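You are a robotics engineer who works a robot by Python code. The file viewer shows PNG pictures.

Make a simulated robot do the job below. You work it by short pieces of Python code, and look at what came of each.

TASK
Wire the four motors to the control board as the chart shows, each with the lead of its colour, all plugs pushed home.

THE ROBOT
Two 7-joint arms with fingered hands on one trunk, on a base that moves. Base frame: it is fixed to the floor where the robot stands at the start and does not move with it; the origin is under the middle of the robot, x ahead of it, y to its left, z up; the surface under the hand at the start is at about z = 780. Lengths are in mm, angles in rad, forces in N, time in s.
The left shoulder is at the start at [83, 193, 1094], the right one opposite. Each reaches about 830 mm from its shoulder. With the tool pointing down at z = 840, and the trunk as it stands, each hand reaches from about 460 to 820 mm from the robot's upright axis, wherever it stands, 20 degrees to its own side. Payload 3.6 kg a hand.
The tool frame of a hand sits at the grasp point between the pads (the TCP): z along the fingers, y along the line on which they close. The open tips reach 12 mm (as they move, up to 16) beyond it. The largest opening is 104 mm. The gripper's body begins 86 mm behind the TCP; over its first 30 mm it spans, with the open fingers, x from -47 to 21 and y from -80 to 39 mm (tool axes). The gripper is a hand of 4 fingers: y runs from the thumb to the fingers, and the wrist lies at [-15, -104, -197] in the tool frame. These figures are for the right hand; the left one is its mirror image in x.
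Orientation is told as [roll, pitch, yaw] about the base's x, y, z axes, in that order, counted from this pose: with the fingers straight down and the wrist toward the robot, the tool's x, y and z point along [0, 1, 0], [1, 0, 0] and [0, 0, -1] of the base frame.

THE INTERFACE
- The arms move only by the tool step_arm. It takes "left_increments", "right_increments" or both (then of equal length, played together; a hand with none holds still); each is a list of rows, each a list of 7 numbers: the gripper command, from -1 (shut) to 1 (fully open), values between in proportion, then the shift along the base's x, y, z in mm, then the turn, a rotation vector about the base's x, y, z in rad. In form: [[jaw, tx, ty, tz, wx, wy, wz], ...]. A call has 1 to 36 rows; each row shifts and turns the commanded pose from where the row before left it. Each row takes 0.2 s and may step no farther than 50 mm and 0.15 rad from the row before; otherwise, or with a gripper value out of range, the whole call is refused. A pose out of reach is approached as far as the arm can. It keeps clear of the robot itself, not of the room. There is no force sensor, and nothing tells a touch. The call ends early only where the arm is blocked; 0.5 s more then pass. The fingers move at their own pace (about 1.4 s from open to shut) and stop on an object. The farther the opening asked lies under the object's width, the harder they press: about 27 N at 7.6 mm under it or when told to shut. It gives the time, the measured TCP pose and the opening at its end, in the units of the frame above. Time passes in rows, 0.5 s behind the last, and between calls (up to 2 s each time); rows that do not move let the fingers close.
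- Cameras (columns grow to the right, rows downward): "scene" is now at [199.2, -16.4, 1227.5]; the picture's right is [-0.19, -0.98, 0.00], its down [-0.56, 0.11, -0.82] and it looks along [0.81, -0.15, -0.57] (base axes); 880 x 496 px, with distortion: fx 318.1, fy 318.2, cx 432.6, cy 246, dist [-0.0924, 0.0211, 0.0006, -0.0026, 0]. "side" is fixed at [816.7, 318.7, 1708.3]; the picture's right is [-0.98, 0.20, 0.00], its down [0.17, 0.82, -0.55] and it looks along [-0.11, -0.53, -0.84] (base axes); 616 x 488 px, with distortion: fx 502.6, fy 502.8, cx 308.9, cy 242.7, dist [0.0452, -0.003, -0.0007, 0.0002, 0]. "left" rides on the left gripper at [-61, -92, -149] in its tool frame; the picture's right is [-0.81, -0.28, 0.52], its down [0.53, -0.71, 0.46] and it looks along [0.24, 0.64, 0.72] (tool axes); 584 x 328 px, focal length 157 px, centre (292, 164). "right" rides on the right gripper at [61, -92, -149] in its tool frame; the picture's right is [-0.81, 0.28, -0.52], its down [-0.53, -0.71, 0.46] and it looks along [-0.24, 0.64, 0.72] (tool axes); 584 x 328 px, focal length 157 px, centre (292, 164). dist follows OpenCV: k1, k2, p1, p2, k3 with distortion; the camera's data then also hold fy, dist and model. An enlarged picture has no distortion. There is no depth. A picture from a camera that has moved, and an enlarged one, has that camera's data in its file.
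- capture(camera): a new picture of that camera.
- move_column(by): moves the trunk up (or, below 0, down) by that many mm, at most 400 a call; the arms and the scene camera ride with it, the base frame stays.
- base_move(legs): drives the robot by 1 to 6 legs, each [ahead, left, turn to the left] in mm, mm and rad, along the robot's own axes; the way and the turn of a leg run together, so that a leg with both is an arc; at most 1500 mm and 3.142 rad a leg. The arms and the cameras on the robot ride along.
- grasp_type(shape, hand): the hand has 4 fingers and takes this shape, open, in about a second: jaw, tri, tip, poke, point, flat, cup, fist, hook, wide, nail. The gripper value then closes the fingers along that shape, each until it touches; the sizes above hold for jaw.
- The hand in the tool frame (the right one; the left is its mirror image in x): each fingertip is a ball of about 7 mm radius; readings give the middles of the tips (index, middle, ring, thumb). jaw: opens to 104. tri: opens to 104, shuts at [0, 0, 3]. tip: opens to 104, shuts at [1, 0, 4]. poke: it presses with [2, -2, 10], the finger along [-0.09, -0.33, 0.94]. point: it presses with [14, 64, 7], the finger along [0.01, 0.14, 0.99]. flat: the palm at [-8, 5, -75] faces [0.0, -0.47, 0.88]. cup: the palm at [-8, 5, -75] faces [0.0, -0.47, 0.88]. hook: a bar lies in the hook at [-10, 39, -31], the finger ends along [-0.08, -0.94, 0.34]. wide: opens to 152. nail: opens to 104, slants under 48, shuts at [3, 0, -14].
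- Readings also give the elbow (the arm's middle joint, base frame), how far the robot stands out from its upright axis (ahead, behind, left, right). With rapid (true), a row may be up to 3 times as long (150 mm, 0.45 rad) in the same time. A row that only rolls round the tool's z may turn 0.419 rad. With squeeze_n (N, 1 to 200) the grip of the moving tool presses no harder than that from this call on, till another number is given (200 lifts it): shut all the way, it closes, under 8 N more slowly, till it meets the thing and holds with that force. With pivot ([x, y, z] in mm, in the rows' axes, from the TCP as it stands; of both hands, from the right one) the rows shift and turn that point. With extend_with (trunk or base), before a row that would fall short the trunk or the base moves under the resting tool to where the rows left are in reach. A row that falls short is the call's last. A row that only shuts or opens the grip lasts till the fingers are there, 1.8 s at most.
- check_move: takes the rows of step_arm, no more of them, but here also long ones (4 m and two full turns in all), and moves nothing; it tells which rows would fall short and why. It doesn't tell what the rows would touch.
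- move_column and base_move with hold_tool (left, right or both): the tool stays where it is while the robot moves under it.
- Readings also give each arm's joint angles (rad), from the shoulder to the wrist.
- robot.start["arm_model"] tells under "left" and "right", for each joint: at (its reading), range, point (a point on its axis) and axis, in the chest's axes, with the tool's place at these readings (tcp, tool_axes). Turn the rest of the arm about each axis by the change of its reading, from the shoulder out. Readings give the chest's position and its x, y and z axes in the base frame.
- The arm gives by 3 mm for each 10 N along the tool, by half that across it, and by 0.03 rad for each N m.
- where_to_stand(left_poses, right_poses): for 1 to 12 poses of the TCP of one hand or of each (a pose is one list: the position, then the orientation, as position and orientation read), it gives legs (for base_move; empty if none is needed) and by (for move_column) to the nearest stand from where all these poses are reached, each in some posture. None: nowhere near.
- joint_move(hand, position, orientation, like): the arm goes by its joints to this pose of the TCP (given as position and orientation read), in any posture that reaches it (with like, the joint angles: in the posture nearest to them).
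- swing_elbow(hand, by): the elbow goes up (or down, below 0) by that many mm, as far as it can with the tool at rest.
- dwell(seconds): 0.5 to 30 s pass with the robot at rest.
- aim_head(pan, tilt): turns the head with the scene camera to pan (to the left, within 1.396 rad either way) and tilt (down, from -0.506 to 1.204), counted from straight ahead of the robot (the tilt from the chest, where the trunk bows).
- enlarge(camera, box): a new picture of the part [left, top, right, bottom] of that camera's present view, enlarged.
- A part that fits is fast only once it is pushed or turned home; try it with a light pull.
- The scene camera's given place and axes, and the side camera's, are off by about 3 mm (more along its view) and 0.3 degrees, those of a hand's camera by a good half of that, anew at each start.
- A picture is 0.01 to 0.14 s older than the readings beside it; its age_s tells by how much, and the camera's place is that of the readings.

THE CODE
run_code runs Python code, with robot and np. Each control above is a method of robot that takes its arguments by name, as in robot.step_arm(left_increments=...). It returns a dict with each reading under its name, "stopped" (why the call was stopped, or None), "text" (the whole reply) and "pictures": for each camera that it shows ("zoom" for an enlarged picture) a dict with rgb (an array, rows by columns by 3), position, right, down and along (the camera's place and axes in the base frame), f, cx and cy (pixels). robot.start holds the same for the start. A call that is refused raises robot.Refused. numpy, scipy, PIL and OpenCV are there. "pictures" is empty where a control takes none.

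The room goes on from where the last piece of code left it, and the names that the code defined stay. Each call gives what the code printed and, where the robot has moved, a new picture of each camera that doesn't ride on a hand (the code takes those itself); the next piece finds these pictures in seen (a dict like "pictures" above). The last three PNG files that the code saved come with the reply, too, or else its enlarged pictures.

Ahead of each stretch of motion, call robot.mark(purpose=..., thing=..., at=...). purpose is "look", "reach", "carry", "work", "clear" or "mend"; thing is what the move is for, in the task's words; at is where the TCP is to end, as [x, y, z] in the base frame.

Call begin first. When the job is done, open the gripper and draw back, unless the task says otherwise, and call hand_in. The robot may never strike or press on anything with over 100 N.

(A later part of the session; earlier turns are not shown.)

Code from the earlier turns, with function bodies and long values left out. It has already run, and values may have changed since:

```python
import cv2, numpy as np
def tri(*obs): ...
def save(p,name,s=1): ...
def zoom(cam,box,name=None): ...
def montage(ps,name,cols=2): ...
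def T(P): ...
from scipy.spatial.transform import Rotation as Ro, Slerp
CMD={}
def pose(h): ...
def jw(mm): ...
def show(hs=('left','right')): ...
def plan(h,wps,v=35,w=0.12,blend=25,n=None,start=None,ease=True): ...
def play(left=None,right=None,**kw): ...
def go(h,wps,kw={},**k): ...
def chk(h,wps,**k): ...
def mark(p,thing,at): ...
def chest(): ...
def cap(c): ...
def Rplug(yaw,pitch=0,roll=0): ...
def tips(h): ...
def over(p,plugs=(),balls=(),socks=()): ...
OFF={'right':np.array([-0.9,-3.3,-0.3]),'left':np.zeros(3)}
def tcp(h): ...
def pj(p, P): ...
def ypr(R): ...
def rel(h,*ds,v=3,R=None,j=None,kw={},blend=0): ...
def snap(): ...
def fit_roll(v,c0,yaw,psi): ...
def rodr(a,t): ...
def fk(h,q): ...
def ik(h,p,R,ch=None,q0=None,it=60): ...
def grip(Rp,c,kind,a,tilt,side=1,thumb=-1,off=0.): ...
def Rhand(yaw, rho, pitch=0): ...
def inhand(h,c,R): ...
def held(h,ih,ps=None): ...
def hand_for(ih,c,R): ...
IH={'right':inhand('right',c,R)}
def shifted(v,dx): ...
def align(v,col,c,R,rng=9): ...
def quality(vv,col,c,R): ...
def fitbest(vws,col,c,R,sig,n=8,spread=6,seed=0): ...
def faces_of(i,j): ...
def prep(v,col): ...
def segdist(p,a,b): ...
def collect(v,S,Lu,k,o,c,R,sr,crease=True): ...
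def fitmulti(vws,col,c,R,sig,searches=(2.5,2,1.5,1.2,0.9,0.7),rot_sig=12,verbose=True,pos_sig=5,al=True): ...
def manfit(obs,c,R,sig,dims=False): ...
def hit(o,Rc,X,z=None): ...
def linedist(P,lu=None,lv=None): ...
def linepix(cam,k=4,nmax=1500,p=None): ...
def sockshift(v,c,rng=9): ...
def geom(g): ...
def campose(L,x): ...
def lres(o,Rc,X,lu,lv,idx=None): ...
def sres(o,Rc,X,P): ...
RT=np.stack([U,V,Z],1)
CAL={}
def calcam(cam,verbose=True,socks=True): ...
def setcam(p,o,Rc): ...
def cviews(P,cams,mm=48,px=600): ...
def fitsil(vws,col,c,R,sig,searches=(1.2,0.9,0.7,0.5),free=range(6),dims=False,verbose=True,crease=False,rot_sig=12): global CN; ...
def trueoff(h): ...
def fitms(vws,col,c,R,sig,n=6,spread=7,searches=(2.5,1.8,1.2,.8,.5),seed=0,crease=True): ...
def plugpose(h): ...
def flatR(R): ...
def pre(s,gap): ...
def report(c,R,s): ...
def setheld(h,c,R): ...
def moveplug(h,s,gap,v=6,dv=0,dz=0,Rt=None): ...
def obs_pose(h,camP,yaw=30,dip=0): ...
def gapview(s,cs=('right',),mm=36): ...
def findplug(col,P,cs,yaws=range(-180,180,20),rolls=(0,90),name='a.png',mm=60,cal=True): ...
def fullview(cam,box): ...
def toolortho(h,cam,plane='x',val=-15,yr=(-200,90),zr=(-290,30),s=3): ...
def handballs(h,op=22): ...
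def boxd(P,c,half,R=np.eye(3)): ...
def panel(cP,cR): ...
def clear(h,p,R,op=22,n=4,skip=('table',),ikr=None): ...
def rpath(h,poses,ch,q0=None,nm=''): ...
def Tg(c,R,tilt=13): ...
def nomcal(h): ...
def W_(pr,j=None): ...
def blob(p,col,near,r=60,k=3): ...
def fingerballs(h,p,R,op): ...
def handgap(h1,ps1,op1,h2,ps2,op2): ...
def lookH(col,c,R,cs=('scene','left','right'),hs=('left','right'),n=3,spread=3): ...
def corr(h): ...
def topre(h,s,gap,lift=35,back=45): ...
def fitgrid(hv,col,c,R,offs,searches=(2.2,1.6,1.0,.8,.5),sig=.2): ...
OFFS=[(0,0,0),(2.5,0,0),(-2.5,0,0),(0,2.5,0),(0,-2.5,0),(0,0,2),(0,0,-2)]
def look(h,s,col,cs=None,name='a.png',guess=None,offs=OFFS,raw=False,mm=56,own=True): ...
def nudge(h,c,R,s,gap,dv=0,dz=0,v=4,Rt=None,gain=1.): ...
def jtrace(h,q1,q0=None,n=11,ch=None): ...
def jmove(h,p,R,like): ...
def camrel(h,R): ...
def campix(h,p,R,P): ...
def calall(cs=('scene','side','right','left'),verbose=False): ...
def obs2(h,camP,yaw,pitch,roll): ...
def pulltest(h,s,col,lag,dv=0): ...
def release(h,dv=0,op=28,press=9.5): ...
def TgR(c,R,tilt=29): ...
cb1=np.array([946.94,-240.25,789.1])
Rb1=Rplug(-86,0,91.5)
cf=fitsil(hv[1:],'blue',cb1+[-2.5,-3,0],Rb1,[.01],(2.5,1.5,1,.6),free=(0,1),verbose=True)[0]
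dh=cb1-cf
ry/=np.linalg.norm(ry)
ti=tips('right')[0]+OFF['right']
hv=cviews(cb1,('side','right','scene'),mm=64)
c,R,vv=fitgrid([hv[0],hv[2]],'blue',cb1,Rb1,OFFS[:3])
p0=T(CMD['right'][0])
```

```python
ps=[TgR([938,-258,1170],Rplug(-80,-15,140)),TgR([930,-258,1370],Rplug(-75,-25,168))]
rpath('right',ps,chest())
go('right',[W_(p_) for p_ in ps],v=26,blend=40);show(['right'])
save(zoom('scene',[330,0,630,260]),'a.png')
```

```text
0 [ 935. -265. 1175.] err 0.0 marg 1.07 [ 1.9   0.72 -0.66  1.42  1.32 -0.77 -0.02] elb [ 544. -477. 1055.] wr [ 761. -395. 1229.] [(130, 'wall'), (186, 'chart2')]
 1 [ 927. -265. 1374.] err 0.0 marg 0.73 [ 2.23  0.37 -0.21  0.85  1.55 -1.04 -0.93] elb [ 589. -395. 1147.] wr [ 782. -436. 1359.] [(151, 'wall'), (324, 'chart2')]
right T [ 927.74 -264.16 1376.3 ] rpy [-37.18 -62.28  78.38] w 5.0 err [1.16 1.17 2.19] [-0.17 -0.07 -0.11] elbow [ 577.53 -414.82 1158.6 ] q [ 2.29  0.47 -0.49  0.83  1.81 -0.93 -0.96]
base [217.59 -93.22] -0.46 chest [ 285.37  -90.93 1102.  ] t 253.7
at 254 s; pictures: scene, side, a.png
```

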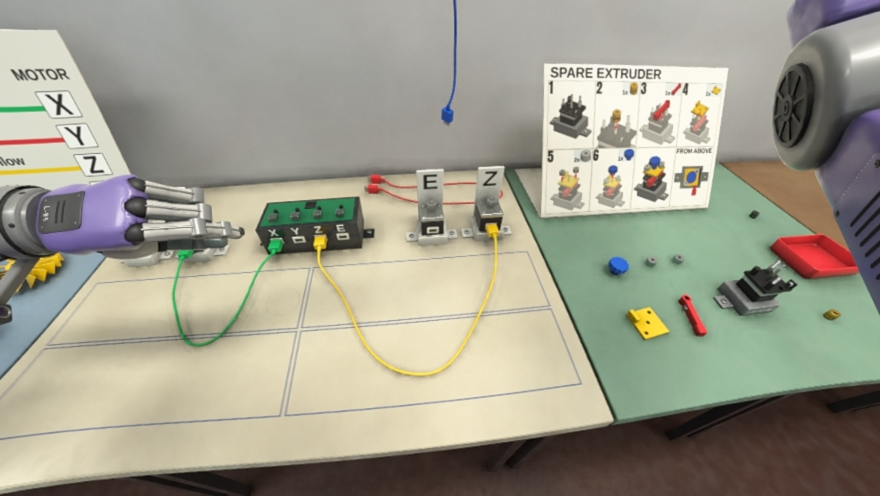

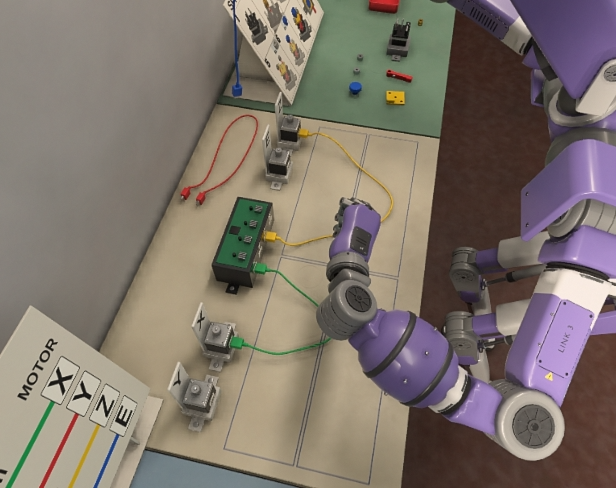

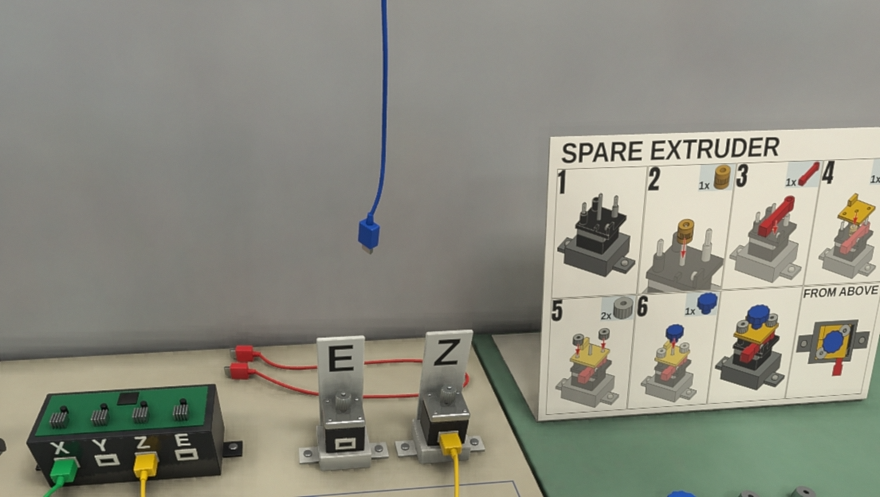

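```python
calall(('side','scene','left'))
sc=setcam(cap('scene'),*CAL['scene'][:2]);sd=setcam(cap('side'),*CAL['side'][:2])
a=blob(sc,'blue',(447,115),30);b=blob(sd,'blue',(236,90),25);X,e=tri((sc,*a),(sd,*b));X=T(X);print(X,e,tcp('right'))
hv=cviews(X,('side','scene','left'),mm=80);best=[]
for ya in range(0,180,30):
    R_=Rplug(ya,88,0);cc,RR,vv=fitsil(hv,'blue',X,R_,[.3]*3,(4,3,2),verbose=False,rot_sig=30);cc,RR,vv=fitsil(hv,'blue',cc,RR,[.3]*3,(1.5,1,.6),verbose=False,crease=True);best.append((quality(vv,'blue',cc,RR)[0],cc,RR,vv))
best.sort(key=lambda o:-o[0]);_,cc,RR,vv=best[0];print(_,cc,RR.T.round(2));montage([over(v,[(cc,RR)]) for v in vv],'a.png',3)
```

```text
[ 938.39 -216.15  978.75] [1.0475715133038255, 1.047571513303809] [ 928.33 -260.59 1375.28]
123.0 [ 938.38 -216.15  975.9 ] [[ 0.15 -0.09 -0.98]
 [-0.73 -0.68 -0.05]
 [-0.67  0.72 -0.17]]
at 262 s; pictures: a.png
```

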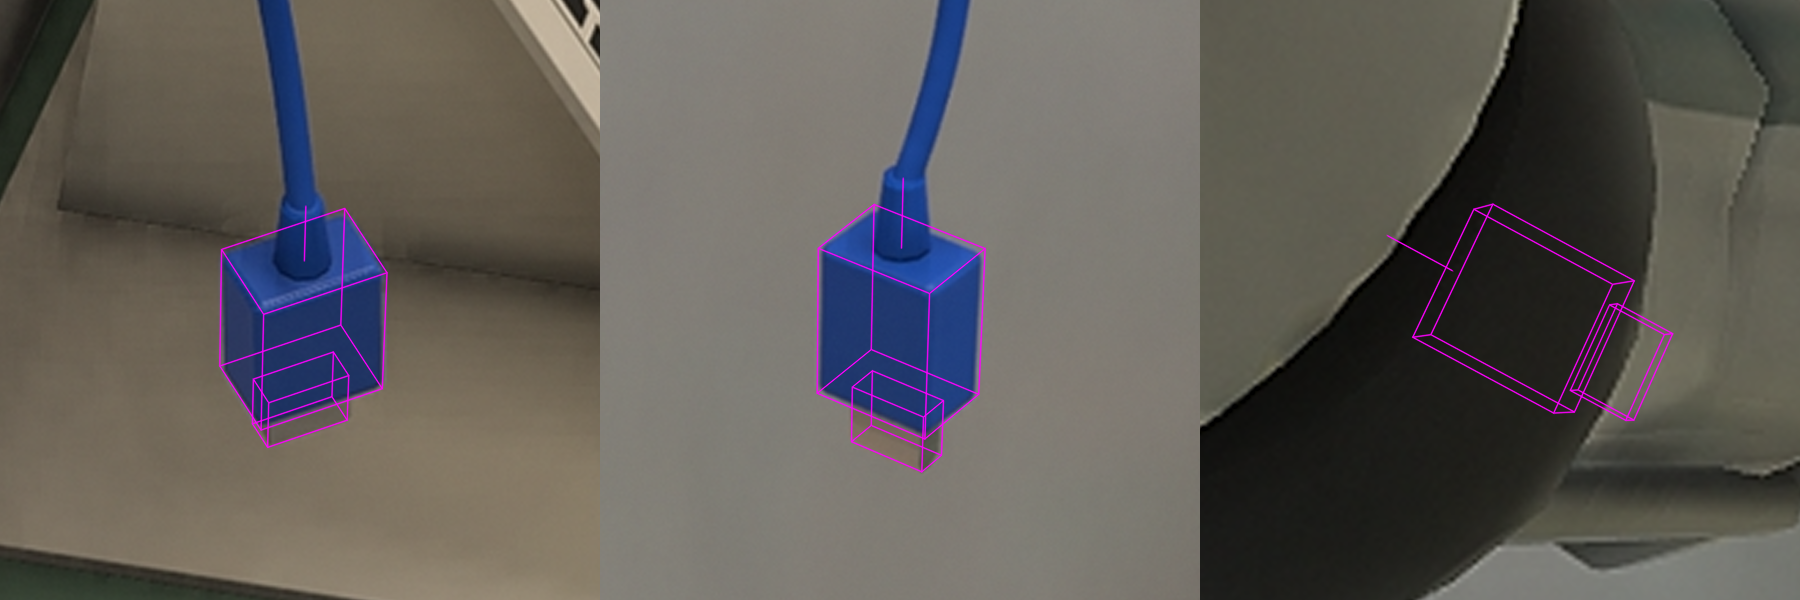

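```python
print(ypr(plugpose('right')[1]))
HP=np.array([735,-115,935.]);Rh=Rplug(-25,0,145)
def HF(h,c,R): return hand_for(IH[h],np.array(c,float),R)
ps=[HF('right',[785,-130,1350],Rplug(-40,-22,170)),HF('right',[780,-125,1195],Rplug(-36,-15,170)),HF('right',[750,-120,1050],Rplug(-30,-8,165)),HF('right',HP,Rh)]
rpath('right',ps,chest());chk('right',[W_(p_) for p_ in ps])
```

```text
[-77.31 -33.31 175.21]
 0 [ 786. -138. 1356.] err 0.0 marg 0.69 [ 2.04  0.28 -0.18  1.23  1.89 -1.18 -0.58] elb [ 602. -368. 1088.] wr [ 761. -359. 1330.] [(269, 'wall'), (298, 'labZ')]
 1 [ 782. -134. 1200.] err 0.0 marg 0.67 [ 1.57  0.27 -0.1   1.5   1.97 -1.16 -0.68] elb [ 569. -365.  951.] wr [ 769. -353. 1160.] [(191, 'labZ'), (196, 'motZ')]
 2 [ 754. -128. 1055.] err 0.0 marg 0.66 [ 1.23  0.26 -0.08  1.58  2.04 -1.24 -0.8 ] elb [ 506. -362.  868.] wr [ 754. -349. 1016.] [(128, 'labZ'), (135, 'motZ')]
 3 [ 741. -122.  940.] err 0.0 marg 0.73 [ 1.15  0.36 -0.24  1.52  1.96 -1.28 -0.68] elb [ 482. -390.  859.] wr [ 751. -345.  955.] [(92, 'motZ'), (99, 'labZ')]
every row is in reach
right fingertips at the last pose, as now bent (base frame): [[631.0, -406.0, 946.0], [621.0, -468.0, 964.0], [633.0, -481.0, 958.0], [621.0, -415.0, 929.0]]
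at 262 s; pictures: scene, side
```

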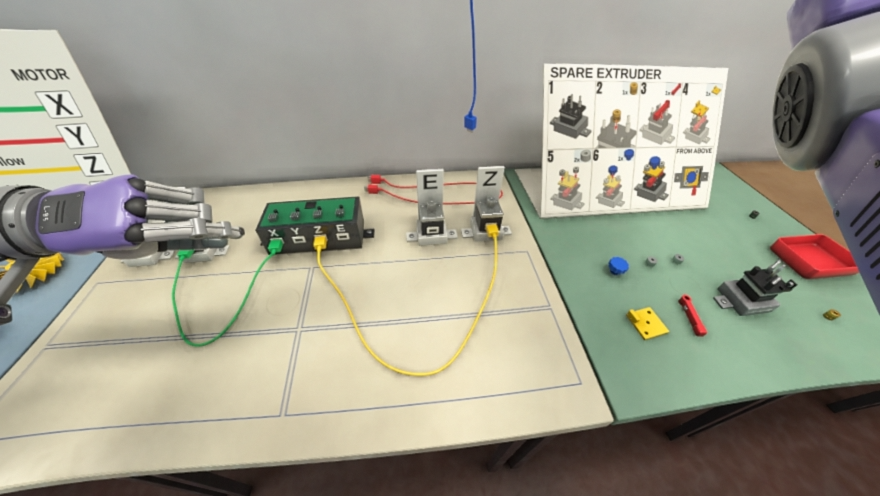

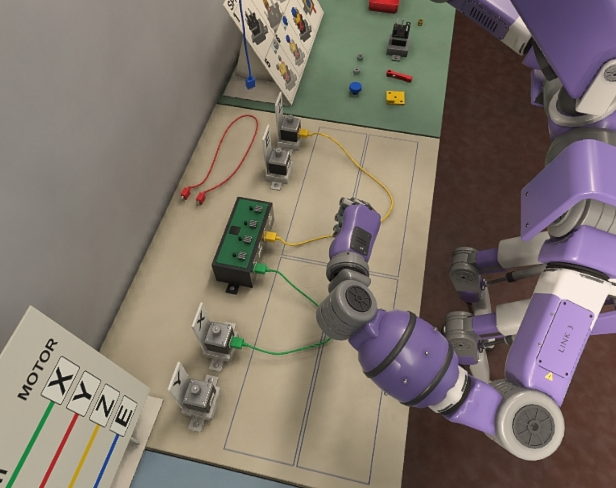

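```python
mark('carry','blue lead to the hand-over',ps[-1][0])
go('right',[W_(ps[0])],n=14);go('right',[W_(p_) for p_ in ps[1:]],v=24,blend=40);show()
save(zoom('scene',[280,120,600,400]),'b.png')
```

```text
left T [670.29 101.13 985.2 ] rpy [  42.23  -34.89 -115.11] w 28.9 err [0.29 1.13 0.2 ] [ 0.02 -0.21  0.02] elbow [367.19 380.46 965.6 ] q [ 0.82  1.1  -0.04  1.91  2.45 -1.18 -1.71]
right T [ 741.59 -121.25  940.5 ] rpy [ 40.85 -48.19  53.91] w 4.6 err [0.83 0.42 0.25] [ 0.01 -0.15  0.17] elbow [ 485.59 -431.44  890.6 ] q [ 1.22  0.53 -0.48  1.5   2.2  -1.11 -0.8 ]
base [217.55 -93.13] -0.46 chest [ 282.14  -92.04 1104.4 ] t 269.9
at 270 s; pictures: scene, side, b.png
```

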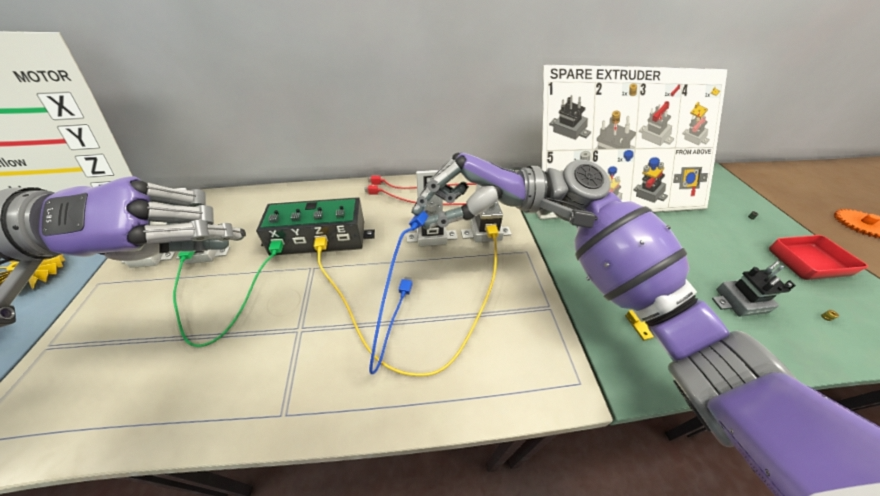

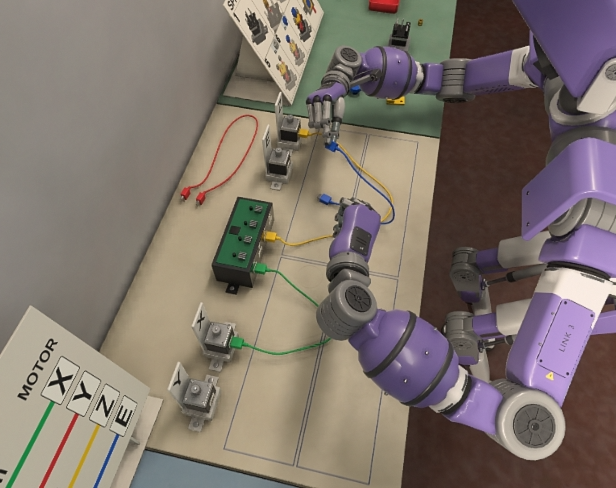

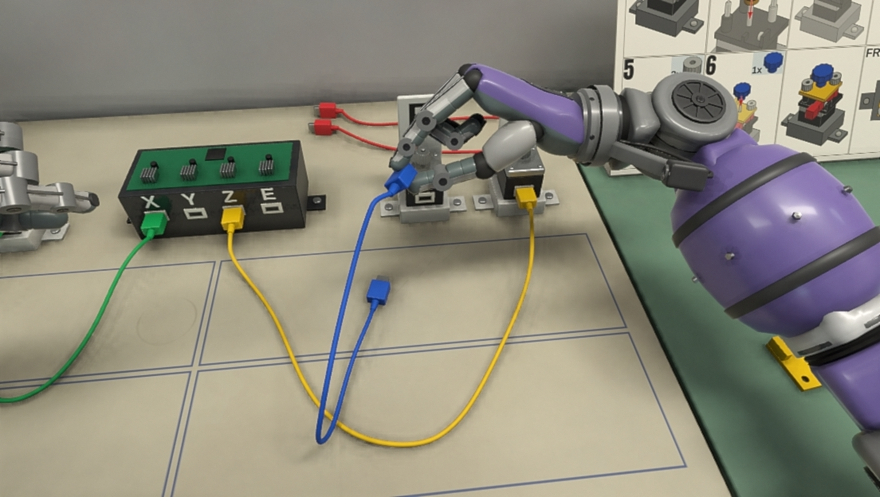

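```python
OFF['right']=np.array([-1,1,-1.]);calall();c,R=plugpose('right');print(c,ypr(R),OFF)
hv=cviews(c,('scene','side','left'),mm=56);cH,RH,vv=fitgrid(hv,'blue',c,R,OFFS+[(3,3,0),(-3,3,0),(3,-3,0),(-3,-3,0)])
montage([over(v,[(cH,RH)],balls=tips('right')[[0,3]]+OFF['right']) for v in vv],'b.png',3);print((tips('right')[[0,3]]+OFF['right']-cH)@RH)
gi=grip(RH,cH,'W',-3.5,42,-1,-1,off=-1.0);zt=(RT.T@gi[1])[:,2]
print([handgap('right',(tcp('right'),pose('right')[1]),8,'left',gi,op) for op in(28,14)]);chk('left',[(gi[0]-80*zt,gi[1],None),(gi[0],None,None)]);
```

```text
[ 735.43 -113.56  936.33] [-24.83  -0.13 145.08] {'right': array([-0.4 ,  1.03,  1.09]), 'left': array([ 1.15,  0.79, -4.08])}
103.25 [40.   34.5  28.75] [ 734.77 -110.03  935.84] [-27.58   4.9  134.46]
103.0 [40.75 33.75 28.5 ] [ 734.78 -110.04  935.83] [-27.55   4.88 134.49]
103.0 [40.75 33.75 28.5 ] [ 734.78 -110.04  935.83] [-27.55   4.88 134.49]
[[ 6.14  7.41 -9.4 ]
 [ 6.8   6.01 12.2 ]]
[(np.float64(4.2), 12, 0), (np.float64(-0.2), 12, 0)]
every row is in reach
left fingertips at the last pose, as now bent (base frame): [[613.0, -408.0, 951.0], [634.0, -357.0, 965.0], [650.0, -354.0, 975.0], [635.0, -387.0, 921.0]]
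at 270 s; pictures: scene, side, b.png
```

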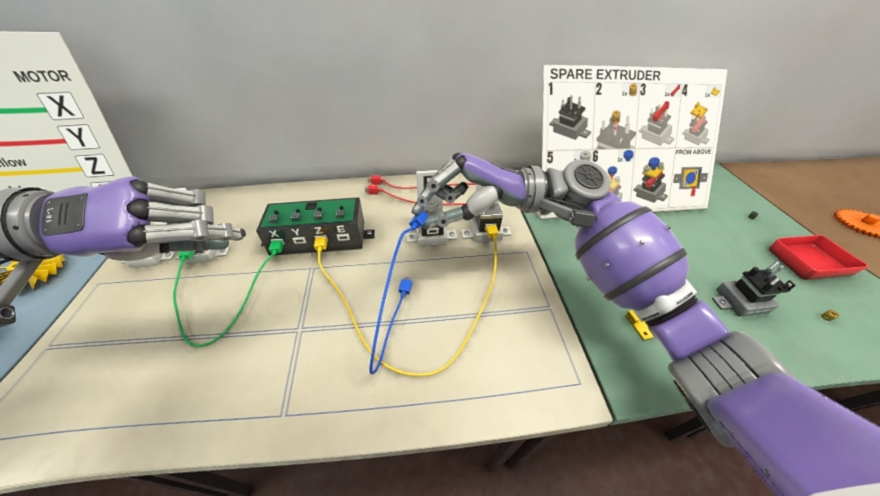

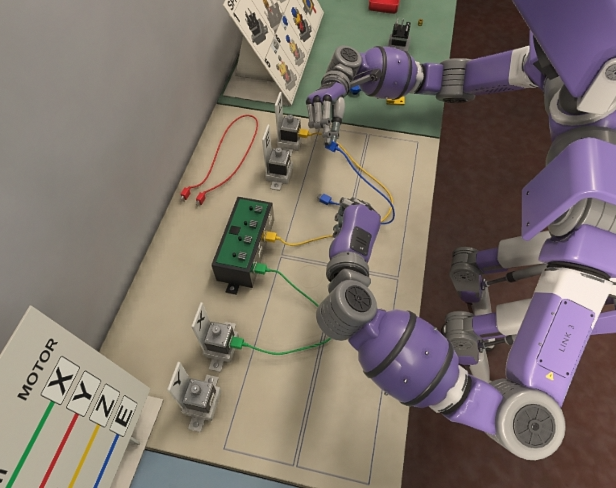

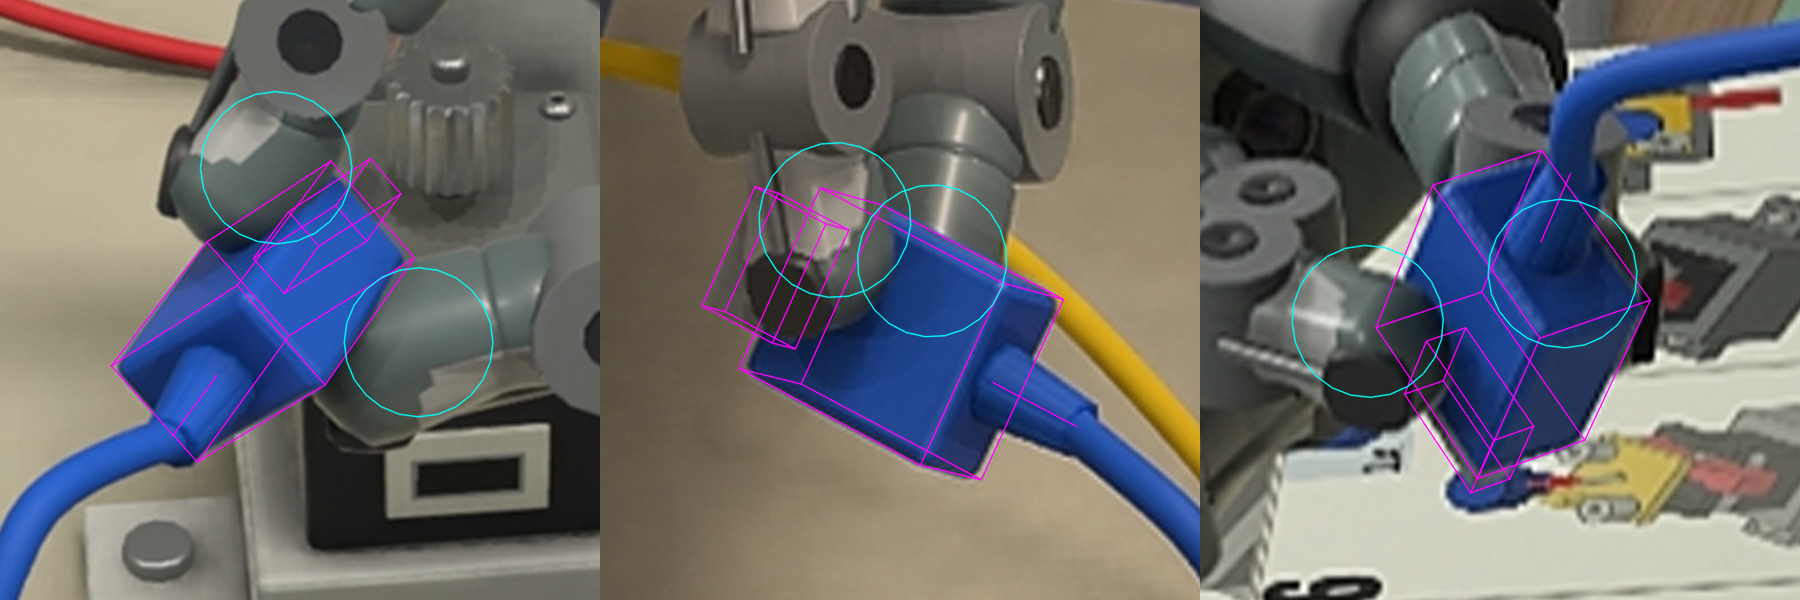

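```python
mark('reach','blue plug: take it over by its narrow sides',gi[0])
go('left',[(gi[0]-80*zt,gi[1],jw(29)),(gi[0]-25*zt,None,None)],v=32,kw=dict(squeeze_n=200));show(['left'])
cH,RH=lookH('blue',cH,RH,cs=('side','left','right'))
```

```text
left T [721.65 -85.03 953.9 ] rpy [  35.01  -45.15 -112.47] w 28.9 err [-0.84  2.16  1.88] [ 0.16 -0.06  0.12] elbow [472.25 279.91 905.7 ] q [ 1.21  0.67 -0.56  1.83  2.12 -0.92 -1.45]
base [217.55 -93.13] -0.46 chest [ 283.06  -91.63 1104.2 ] t 272.2
64.75 [ 0.   33.5  31.25] [ 734.41 -111.03  936.16] [-29.63   3.79 137.04]
64.5 [ 0.   32.75 31.75] [ 734.42 -110.97  936.16] [-29.28   3.8  137.14]
63.75 [ 0.   33.5  30.25] [ 734.37 -111.24  936.17] [-30.84   3.8  136.76]
left tips in plug frame [[-20.7, 18.6, -20.0], [-23.3, -24.4, -18.8]] tcp [-24.7  -2.3 -21.6] OFF [ 0.3 -0.  -1.9]
right tips in plug frame [[6.1, 6.1, -10.2], [7.0, 5.7, 11.4]] tcp [10.   7.9 -1.3] OFF [-0.5  0.9  1.2]
at 272 s; pictures: scene, side, a.png
```

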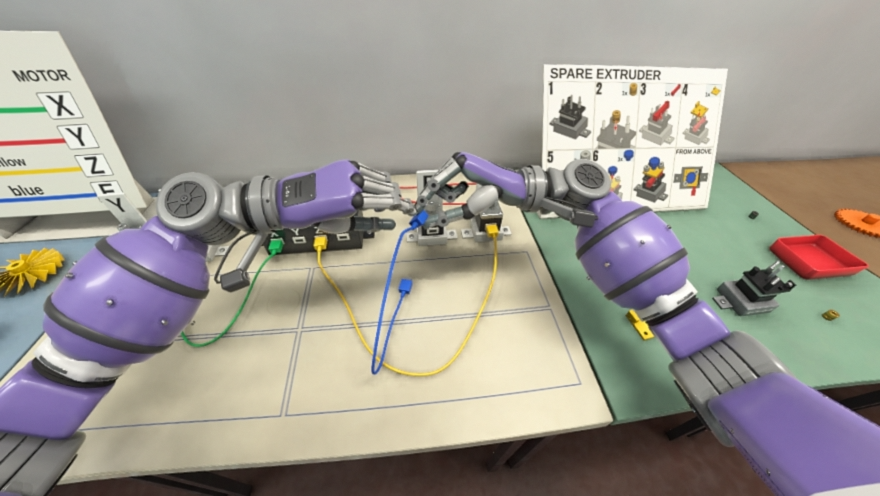

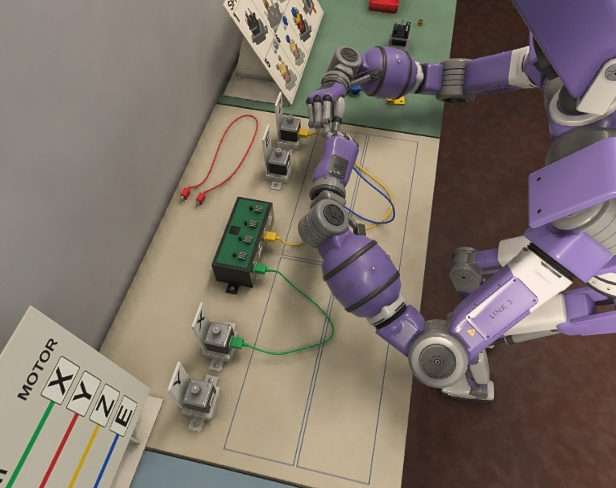

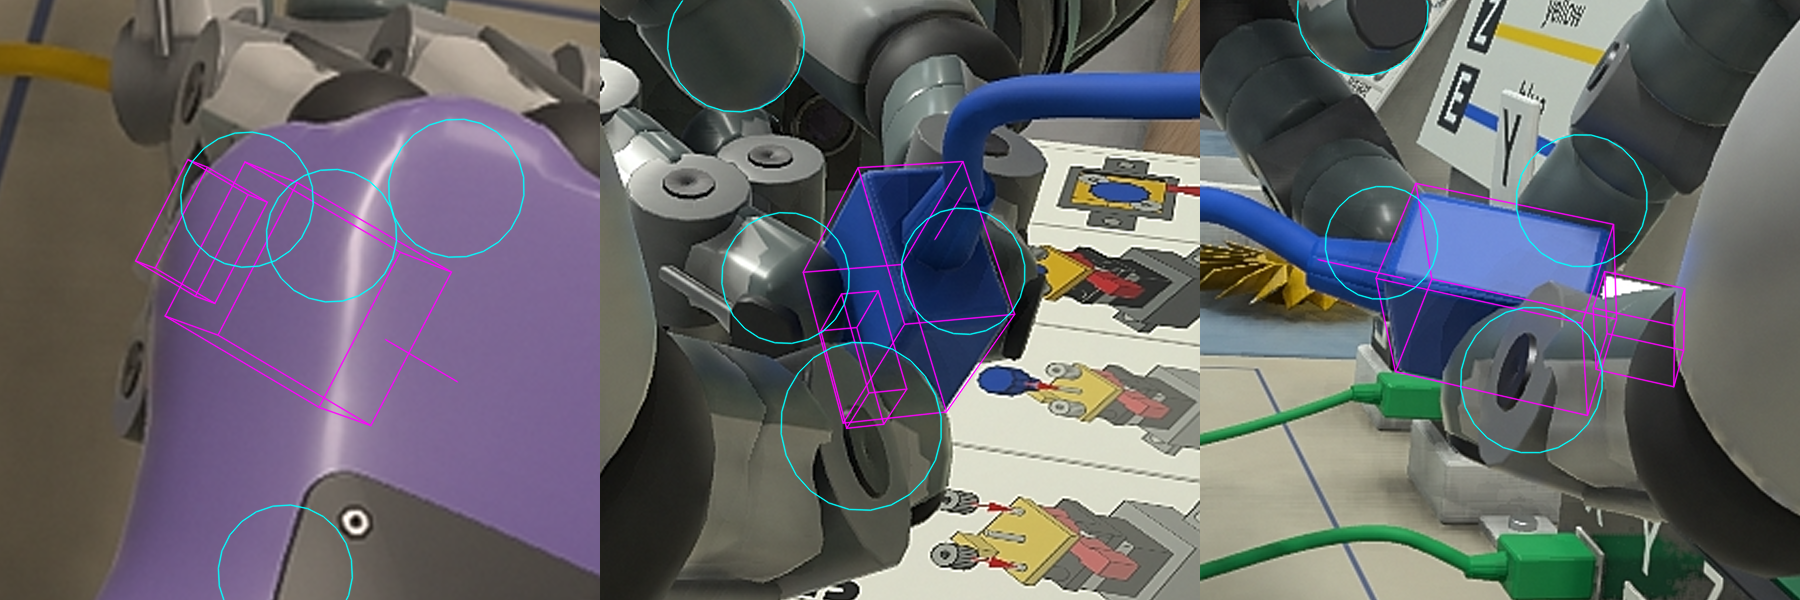

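```python
RH=Rplug(-28.5,4.2,136);cH=np.array([734.6,-110.6,936.0])
gi=grip(RH,cH,'W',-3.5,42,-1,-1,off=-0.8);zt=(RT.T@gi[1])[:,2]
d=corr('left')+0.5*RH[:,1];go('left',[(gi[0]-16*zt+d,gi[1],None),(gi[0]+d,None,None)],v=8,blend=4);show(['left'])
cH,RH=lookH('blue',cH,RH,cs=('left','right','scene'))
```

```text
left T [ 730.59 -107.22  939.7 ] rpy [  36.44  -44.12 -114.42] w 28.9 err [0.1  1.79 1.46] [-0.32 -0.07  0.22] elbow [485.48 260.64 898.9 ] q [ 1.23  0.6  -0.6   1.76  2.08 -0.92 -1.49]
base [217.55 -93.13] -0.46 chest [ 283.06  -91.63 1104.2 ] t 273.8
79.25 [40.   19.   20.25] [ 734.48 -111.33  936.29] [-30.86   2.88 136.96]
79.25 [40.   19.   20.25] [ 734.48 -111.33  936.29] [-30.86   2.88 136.96]
79.25 [40.   19.   20.25] [ 734.48 -111.33  936.29] [-30.86   2.88 136.96]
left tips in plug frame [[-0.9, 18.1, -0.7], [-3.7, -24.8, -0.4]] tcp [-5.  -2.7 -2.7] OFF [ 1.5  1.7 -3. ]
right tips in plug frame [[6.1, 5.7, -10.2], [7.0, 5.3, 11.5]] tcp [10.1  7.4 -1.2] OFF [-0.6  0.9  1.2]
at 274 s; pictures: scene, side, a.png
```

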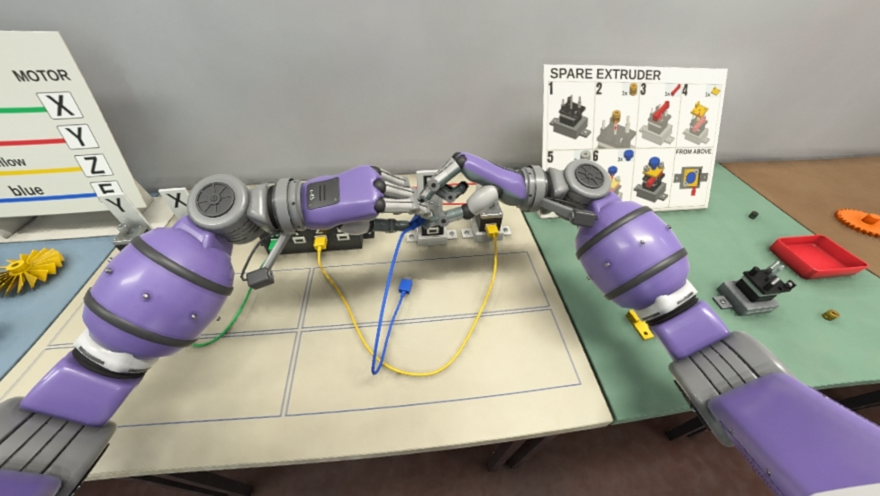

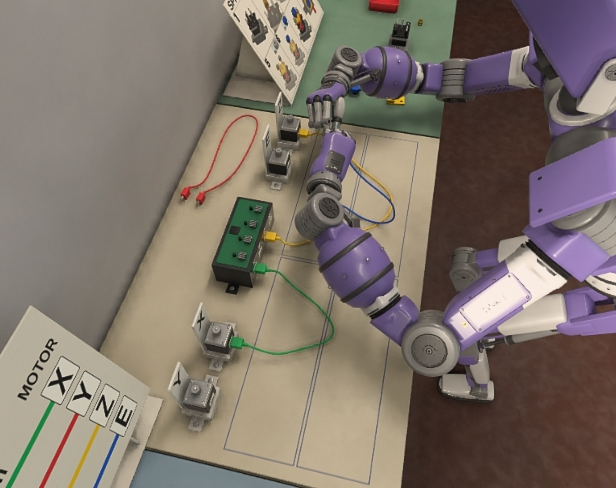

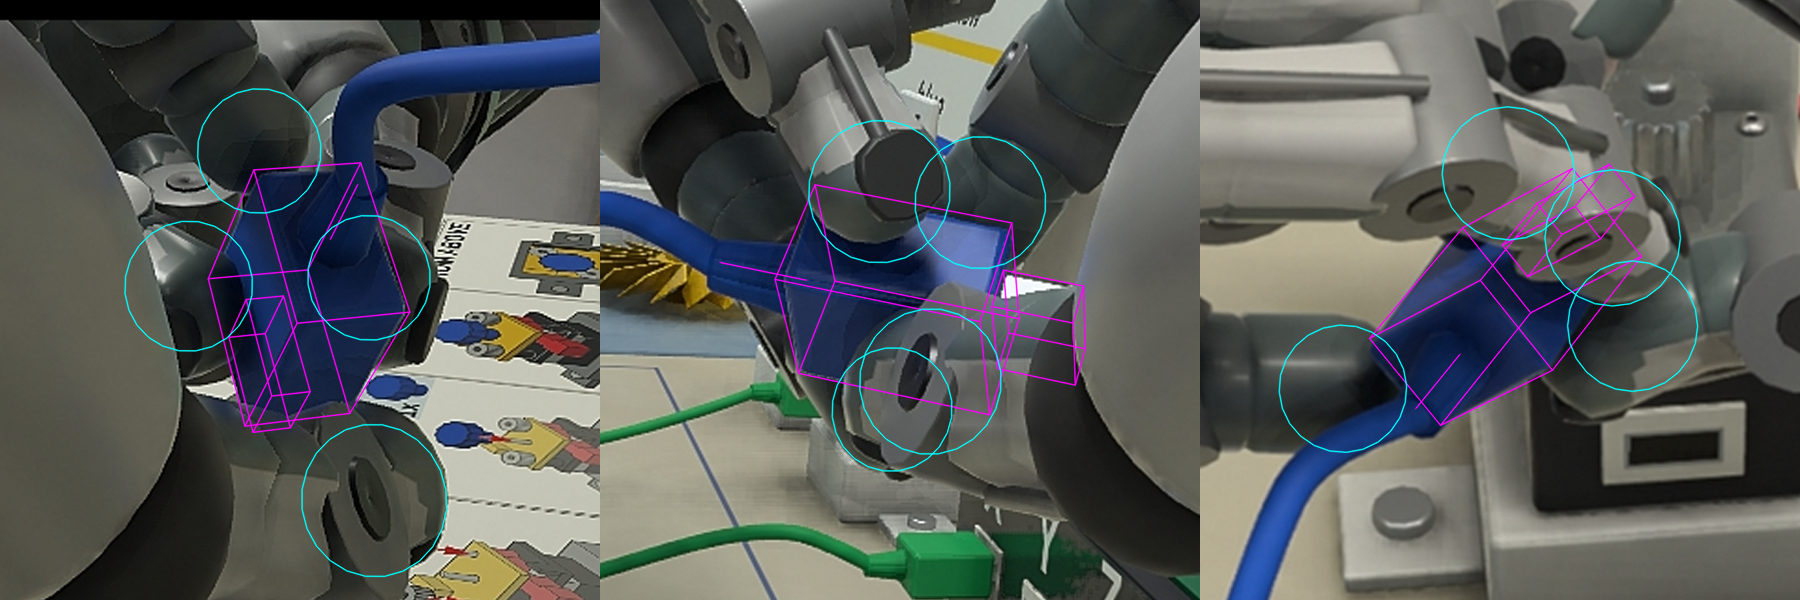

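```python
rel('left',RH@np.array([-1.2,2.9,0.2]),v=3,j=jw(25))
play(left=[[-1,0,0,0,0,0,0]],squeeze_n=200);show(['left'])
cH,RH=lookH('blue',cH,RH,cs=('left','right','scene'))
p,R=CMD['right'];zt=(RT.T@R)[:,2];p0=T(p)
ob=obs2('right',[738,-277,877],25,-60,35);rpath('right',[(p0-45*zt,R),ob],chest())
```

```text
left T [ 729.  -108.8  941. ] rpy [  36.44  -44.12 -114.36] w 10.4 err [0.62 1.57 0.87] [-0.32 -0.07  0.28] elbow [485.23 267.32 902.3 ] q [ 1.24  0.61 -0.62  1.77  2.09 -0.9  -1.49]
base [217.55 -93.13] -0.46 chest [ 283.84  -92.16 1106.1 ] t 276.5
59.0 [26.25 16.5  16.25] [ 734.75 -111.2   936.24] [-27.75   3.25 137.55]
59.0 [26.25 16.5  16.25] [ 734.77 -111.21  936.24] [-27.73   3.22 137.55]
59.0 [26.25 16.5  16.25] [ 734.75 -111.2   936.24] [-27.75   3.25 137.55]
left tips in plug frame [[-3.2, 12.9, 2.2], [-3.3, -14.1, 0.9]] tcp [-5.4  0.8 -2. ] OFF [ 1.4  0.7 -2.4]
right tips in plug frame [[6.0, 6.1, -10.2], [6.2, 5.7, 10.8]] tcp [ 9.6  8.  -1.1] OFF [-0.4  1.   1.2]
 0 [ 750. -160.  963.] err 0.0 marg 0.68 [ 1.2   0.43 -0.22  1.46  2.04 -1.33 -0.68] elb [ 489. -411.  880.] wr [ 760. -382.  978.] [(104, 'labZ'), (108, 'motZ')]
 1 [ 838. -121.  887.] err 0.0 marg 0.76 [ 1.19  0.36 -0.35  1.47  1.7  -1.1  -1.93] elb [ 492. -387.  870.] wr [ 761. -320.  954.] [(14, 'motE'), (31, 'labE')]
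at 277 s; pictures: scene, side, a.png
```

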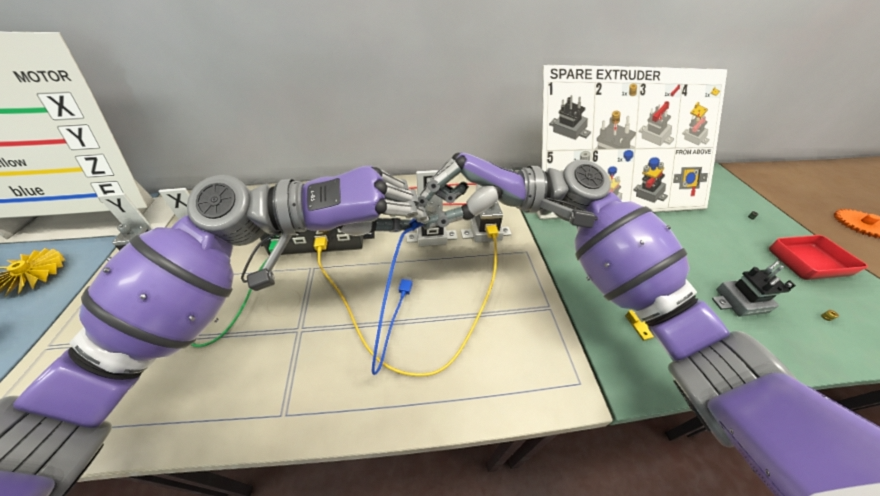

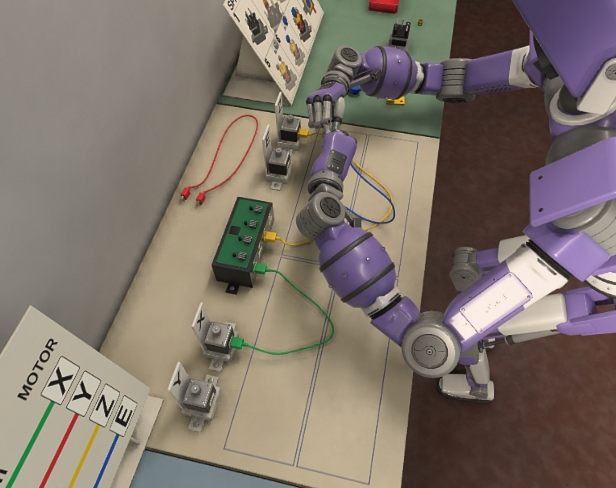

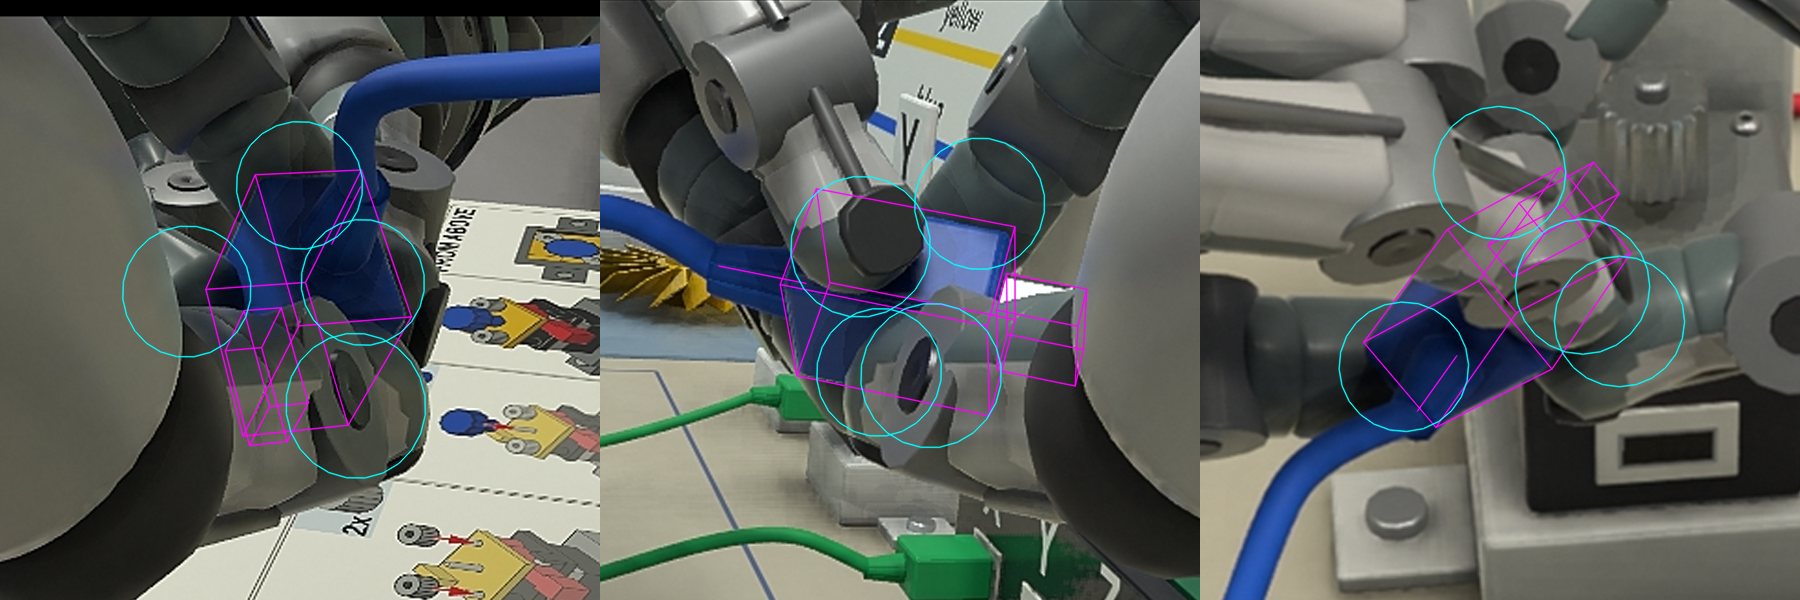

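```python
mark('clear','blue plug: presenting hand lets go',p0-45*zt)
play(right=[[jw(24),0,0,0,0,0,0]])
go('right',[(p0-45*zt,None,None)],v=20)
cH,RH=lookH('blue',cH,RH,cs=('left','right','scene'),hs=('left',),n=4)
IH['left']=inhand('left',cH-OFF['left'],RH)
wp=topre('left','bE',10);ob=obs2('right',[732,-285,882],25,-60,35);print(clear('right',*ob),handgap('left',(wp[-1][0],wp[0][1]),14,'right',ob,24))
mark('carry','blue plug to board socket E',wp[-1][0])
L=plan('left',wp,v=25,w=0.1,blend=15);Rr=plan('right',[(ob[0]+[-50,-45,55],Ro.from_matrix([CMD['right'][1],ob[1]]).mean().as_matrix(),None),(ob[0],ob[1],None)],n=len(L)+2)
play(left=L,right=Rr);show()
c,R=look('left','bE','blue',name='b.png')
```

```text
63.75 [16.25 30.75 16.75] [ 734.51 -110.96  936.41] [-28.85   2.54 137.07]
63.75 [16.25 30.75 16.75] [ 734.51 -110.96  936.41] [-28.83   2.55 137.07]
63.75 [16.25 30.75 16.75] [ 734.51 -110.96  936.41] [-28.87   2.54 137.06]
left tips in plug frame [[-2.6, 12.6, 2.6], [-3.9, -14.4, -0.2]] tcp [-5.1  0.7 -1.7] OFF [ 1.5  0.9 -2.7]
[(19, 'motE'), (37, 'labE'), (54, 'motZ'), (72, 'labZ')] (np.float64(93.3), 34, 4)
left T [804.14  24.87 818.4 ] rpy [ 41.31  -1.55 -88.7 ] w 10.4 err [-1.25  1.69  1.14] [-0.2 -0.  -0.1] elbow [467.49 319.42 939.4 ] q [ 1.31  0.85 -0.87  1.88  1.13 -0.78 -1.  ]
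right T [ 831.22 -128.12  893.  ] rpy [-56.72 -24.29 116.08] w 23.6 err [-0.35  0.73  1.49] [0.12 0.01 0.02] elbow [ 485.15 -412.35  878.1 ] q [ 1.21  0.45 -0.43  1.51  1.79 -1.03 -1.92]
base [217.59 -93.22] -0.46 chest [ 284.35  -92.81 1105.7 ] t 283.1
64.25 [40.25 24.  ] [812.46  28.45 813.87] [  2.57  -1.11 177.99]
64.25 [40.25 24.  ] [812.46  28.45 813.87] [  2.57  -1.11 177.99]
64.25 [40.25 24.  ] [812.46  28.45 813.87] [  2.57  -1.11 177.98]
with own [41.25 20.75 29.25]
tip - socket [-8.07  5.14 -1.72] yaw,pitch,roll [ 2.17 -0.51  1.93]
tcp [807.34  27.81 815.58] cmd-tcp [-1.95 -4.64  1.69] OFF [ 3.2   2.94 -2.82]
at 283 s; pictures: scene, side, a.png, b.png
```

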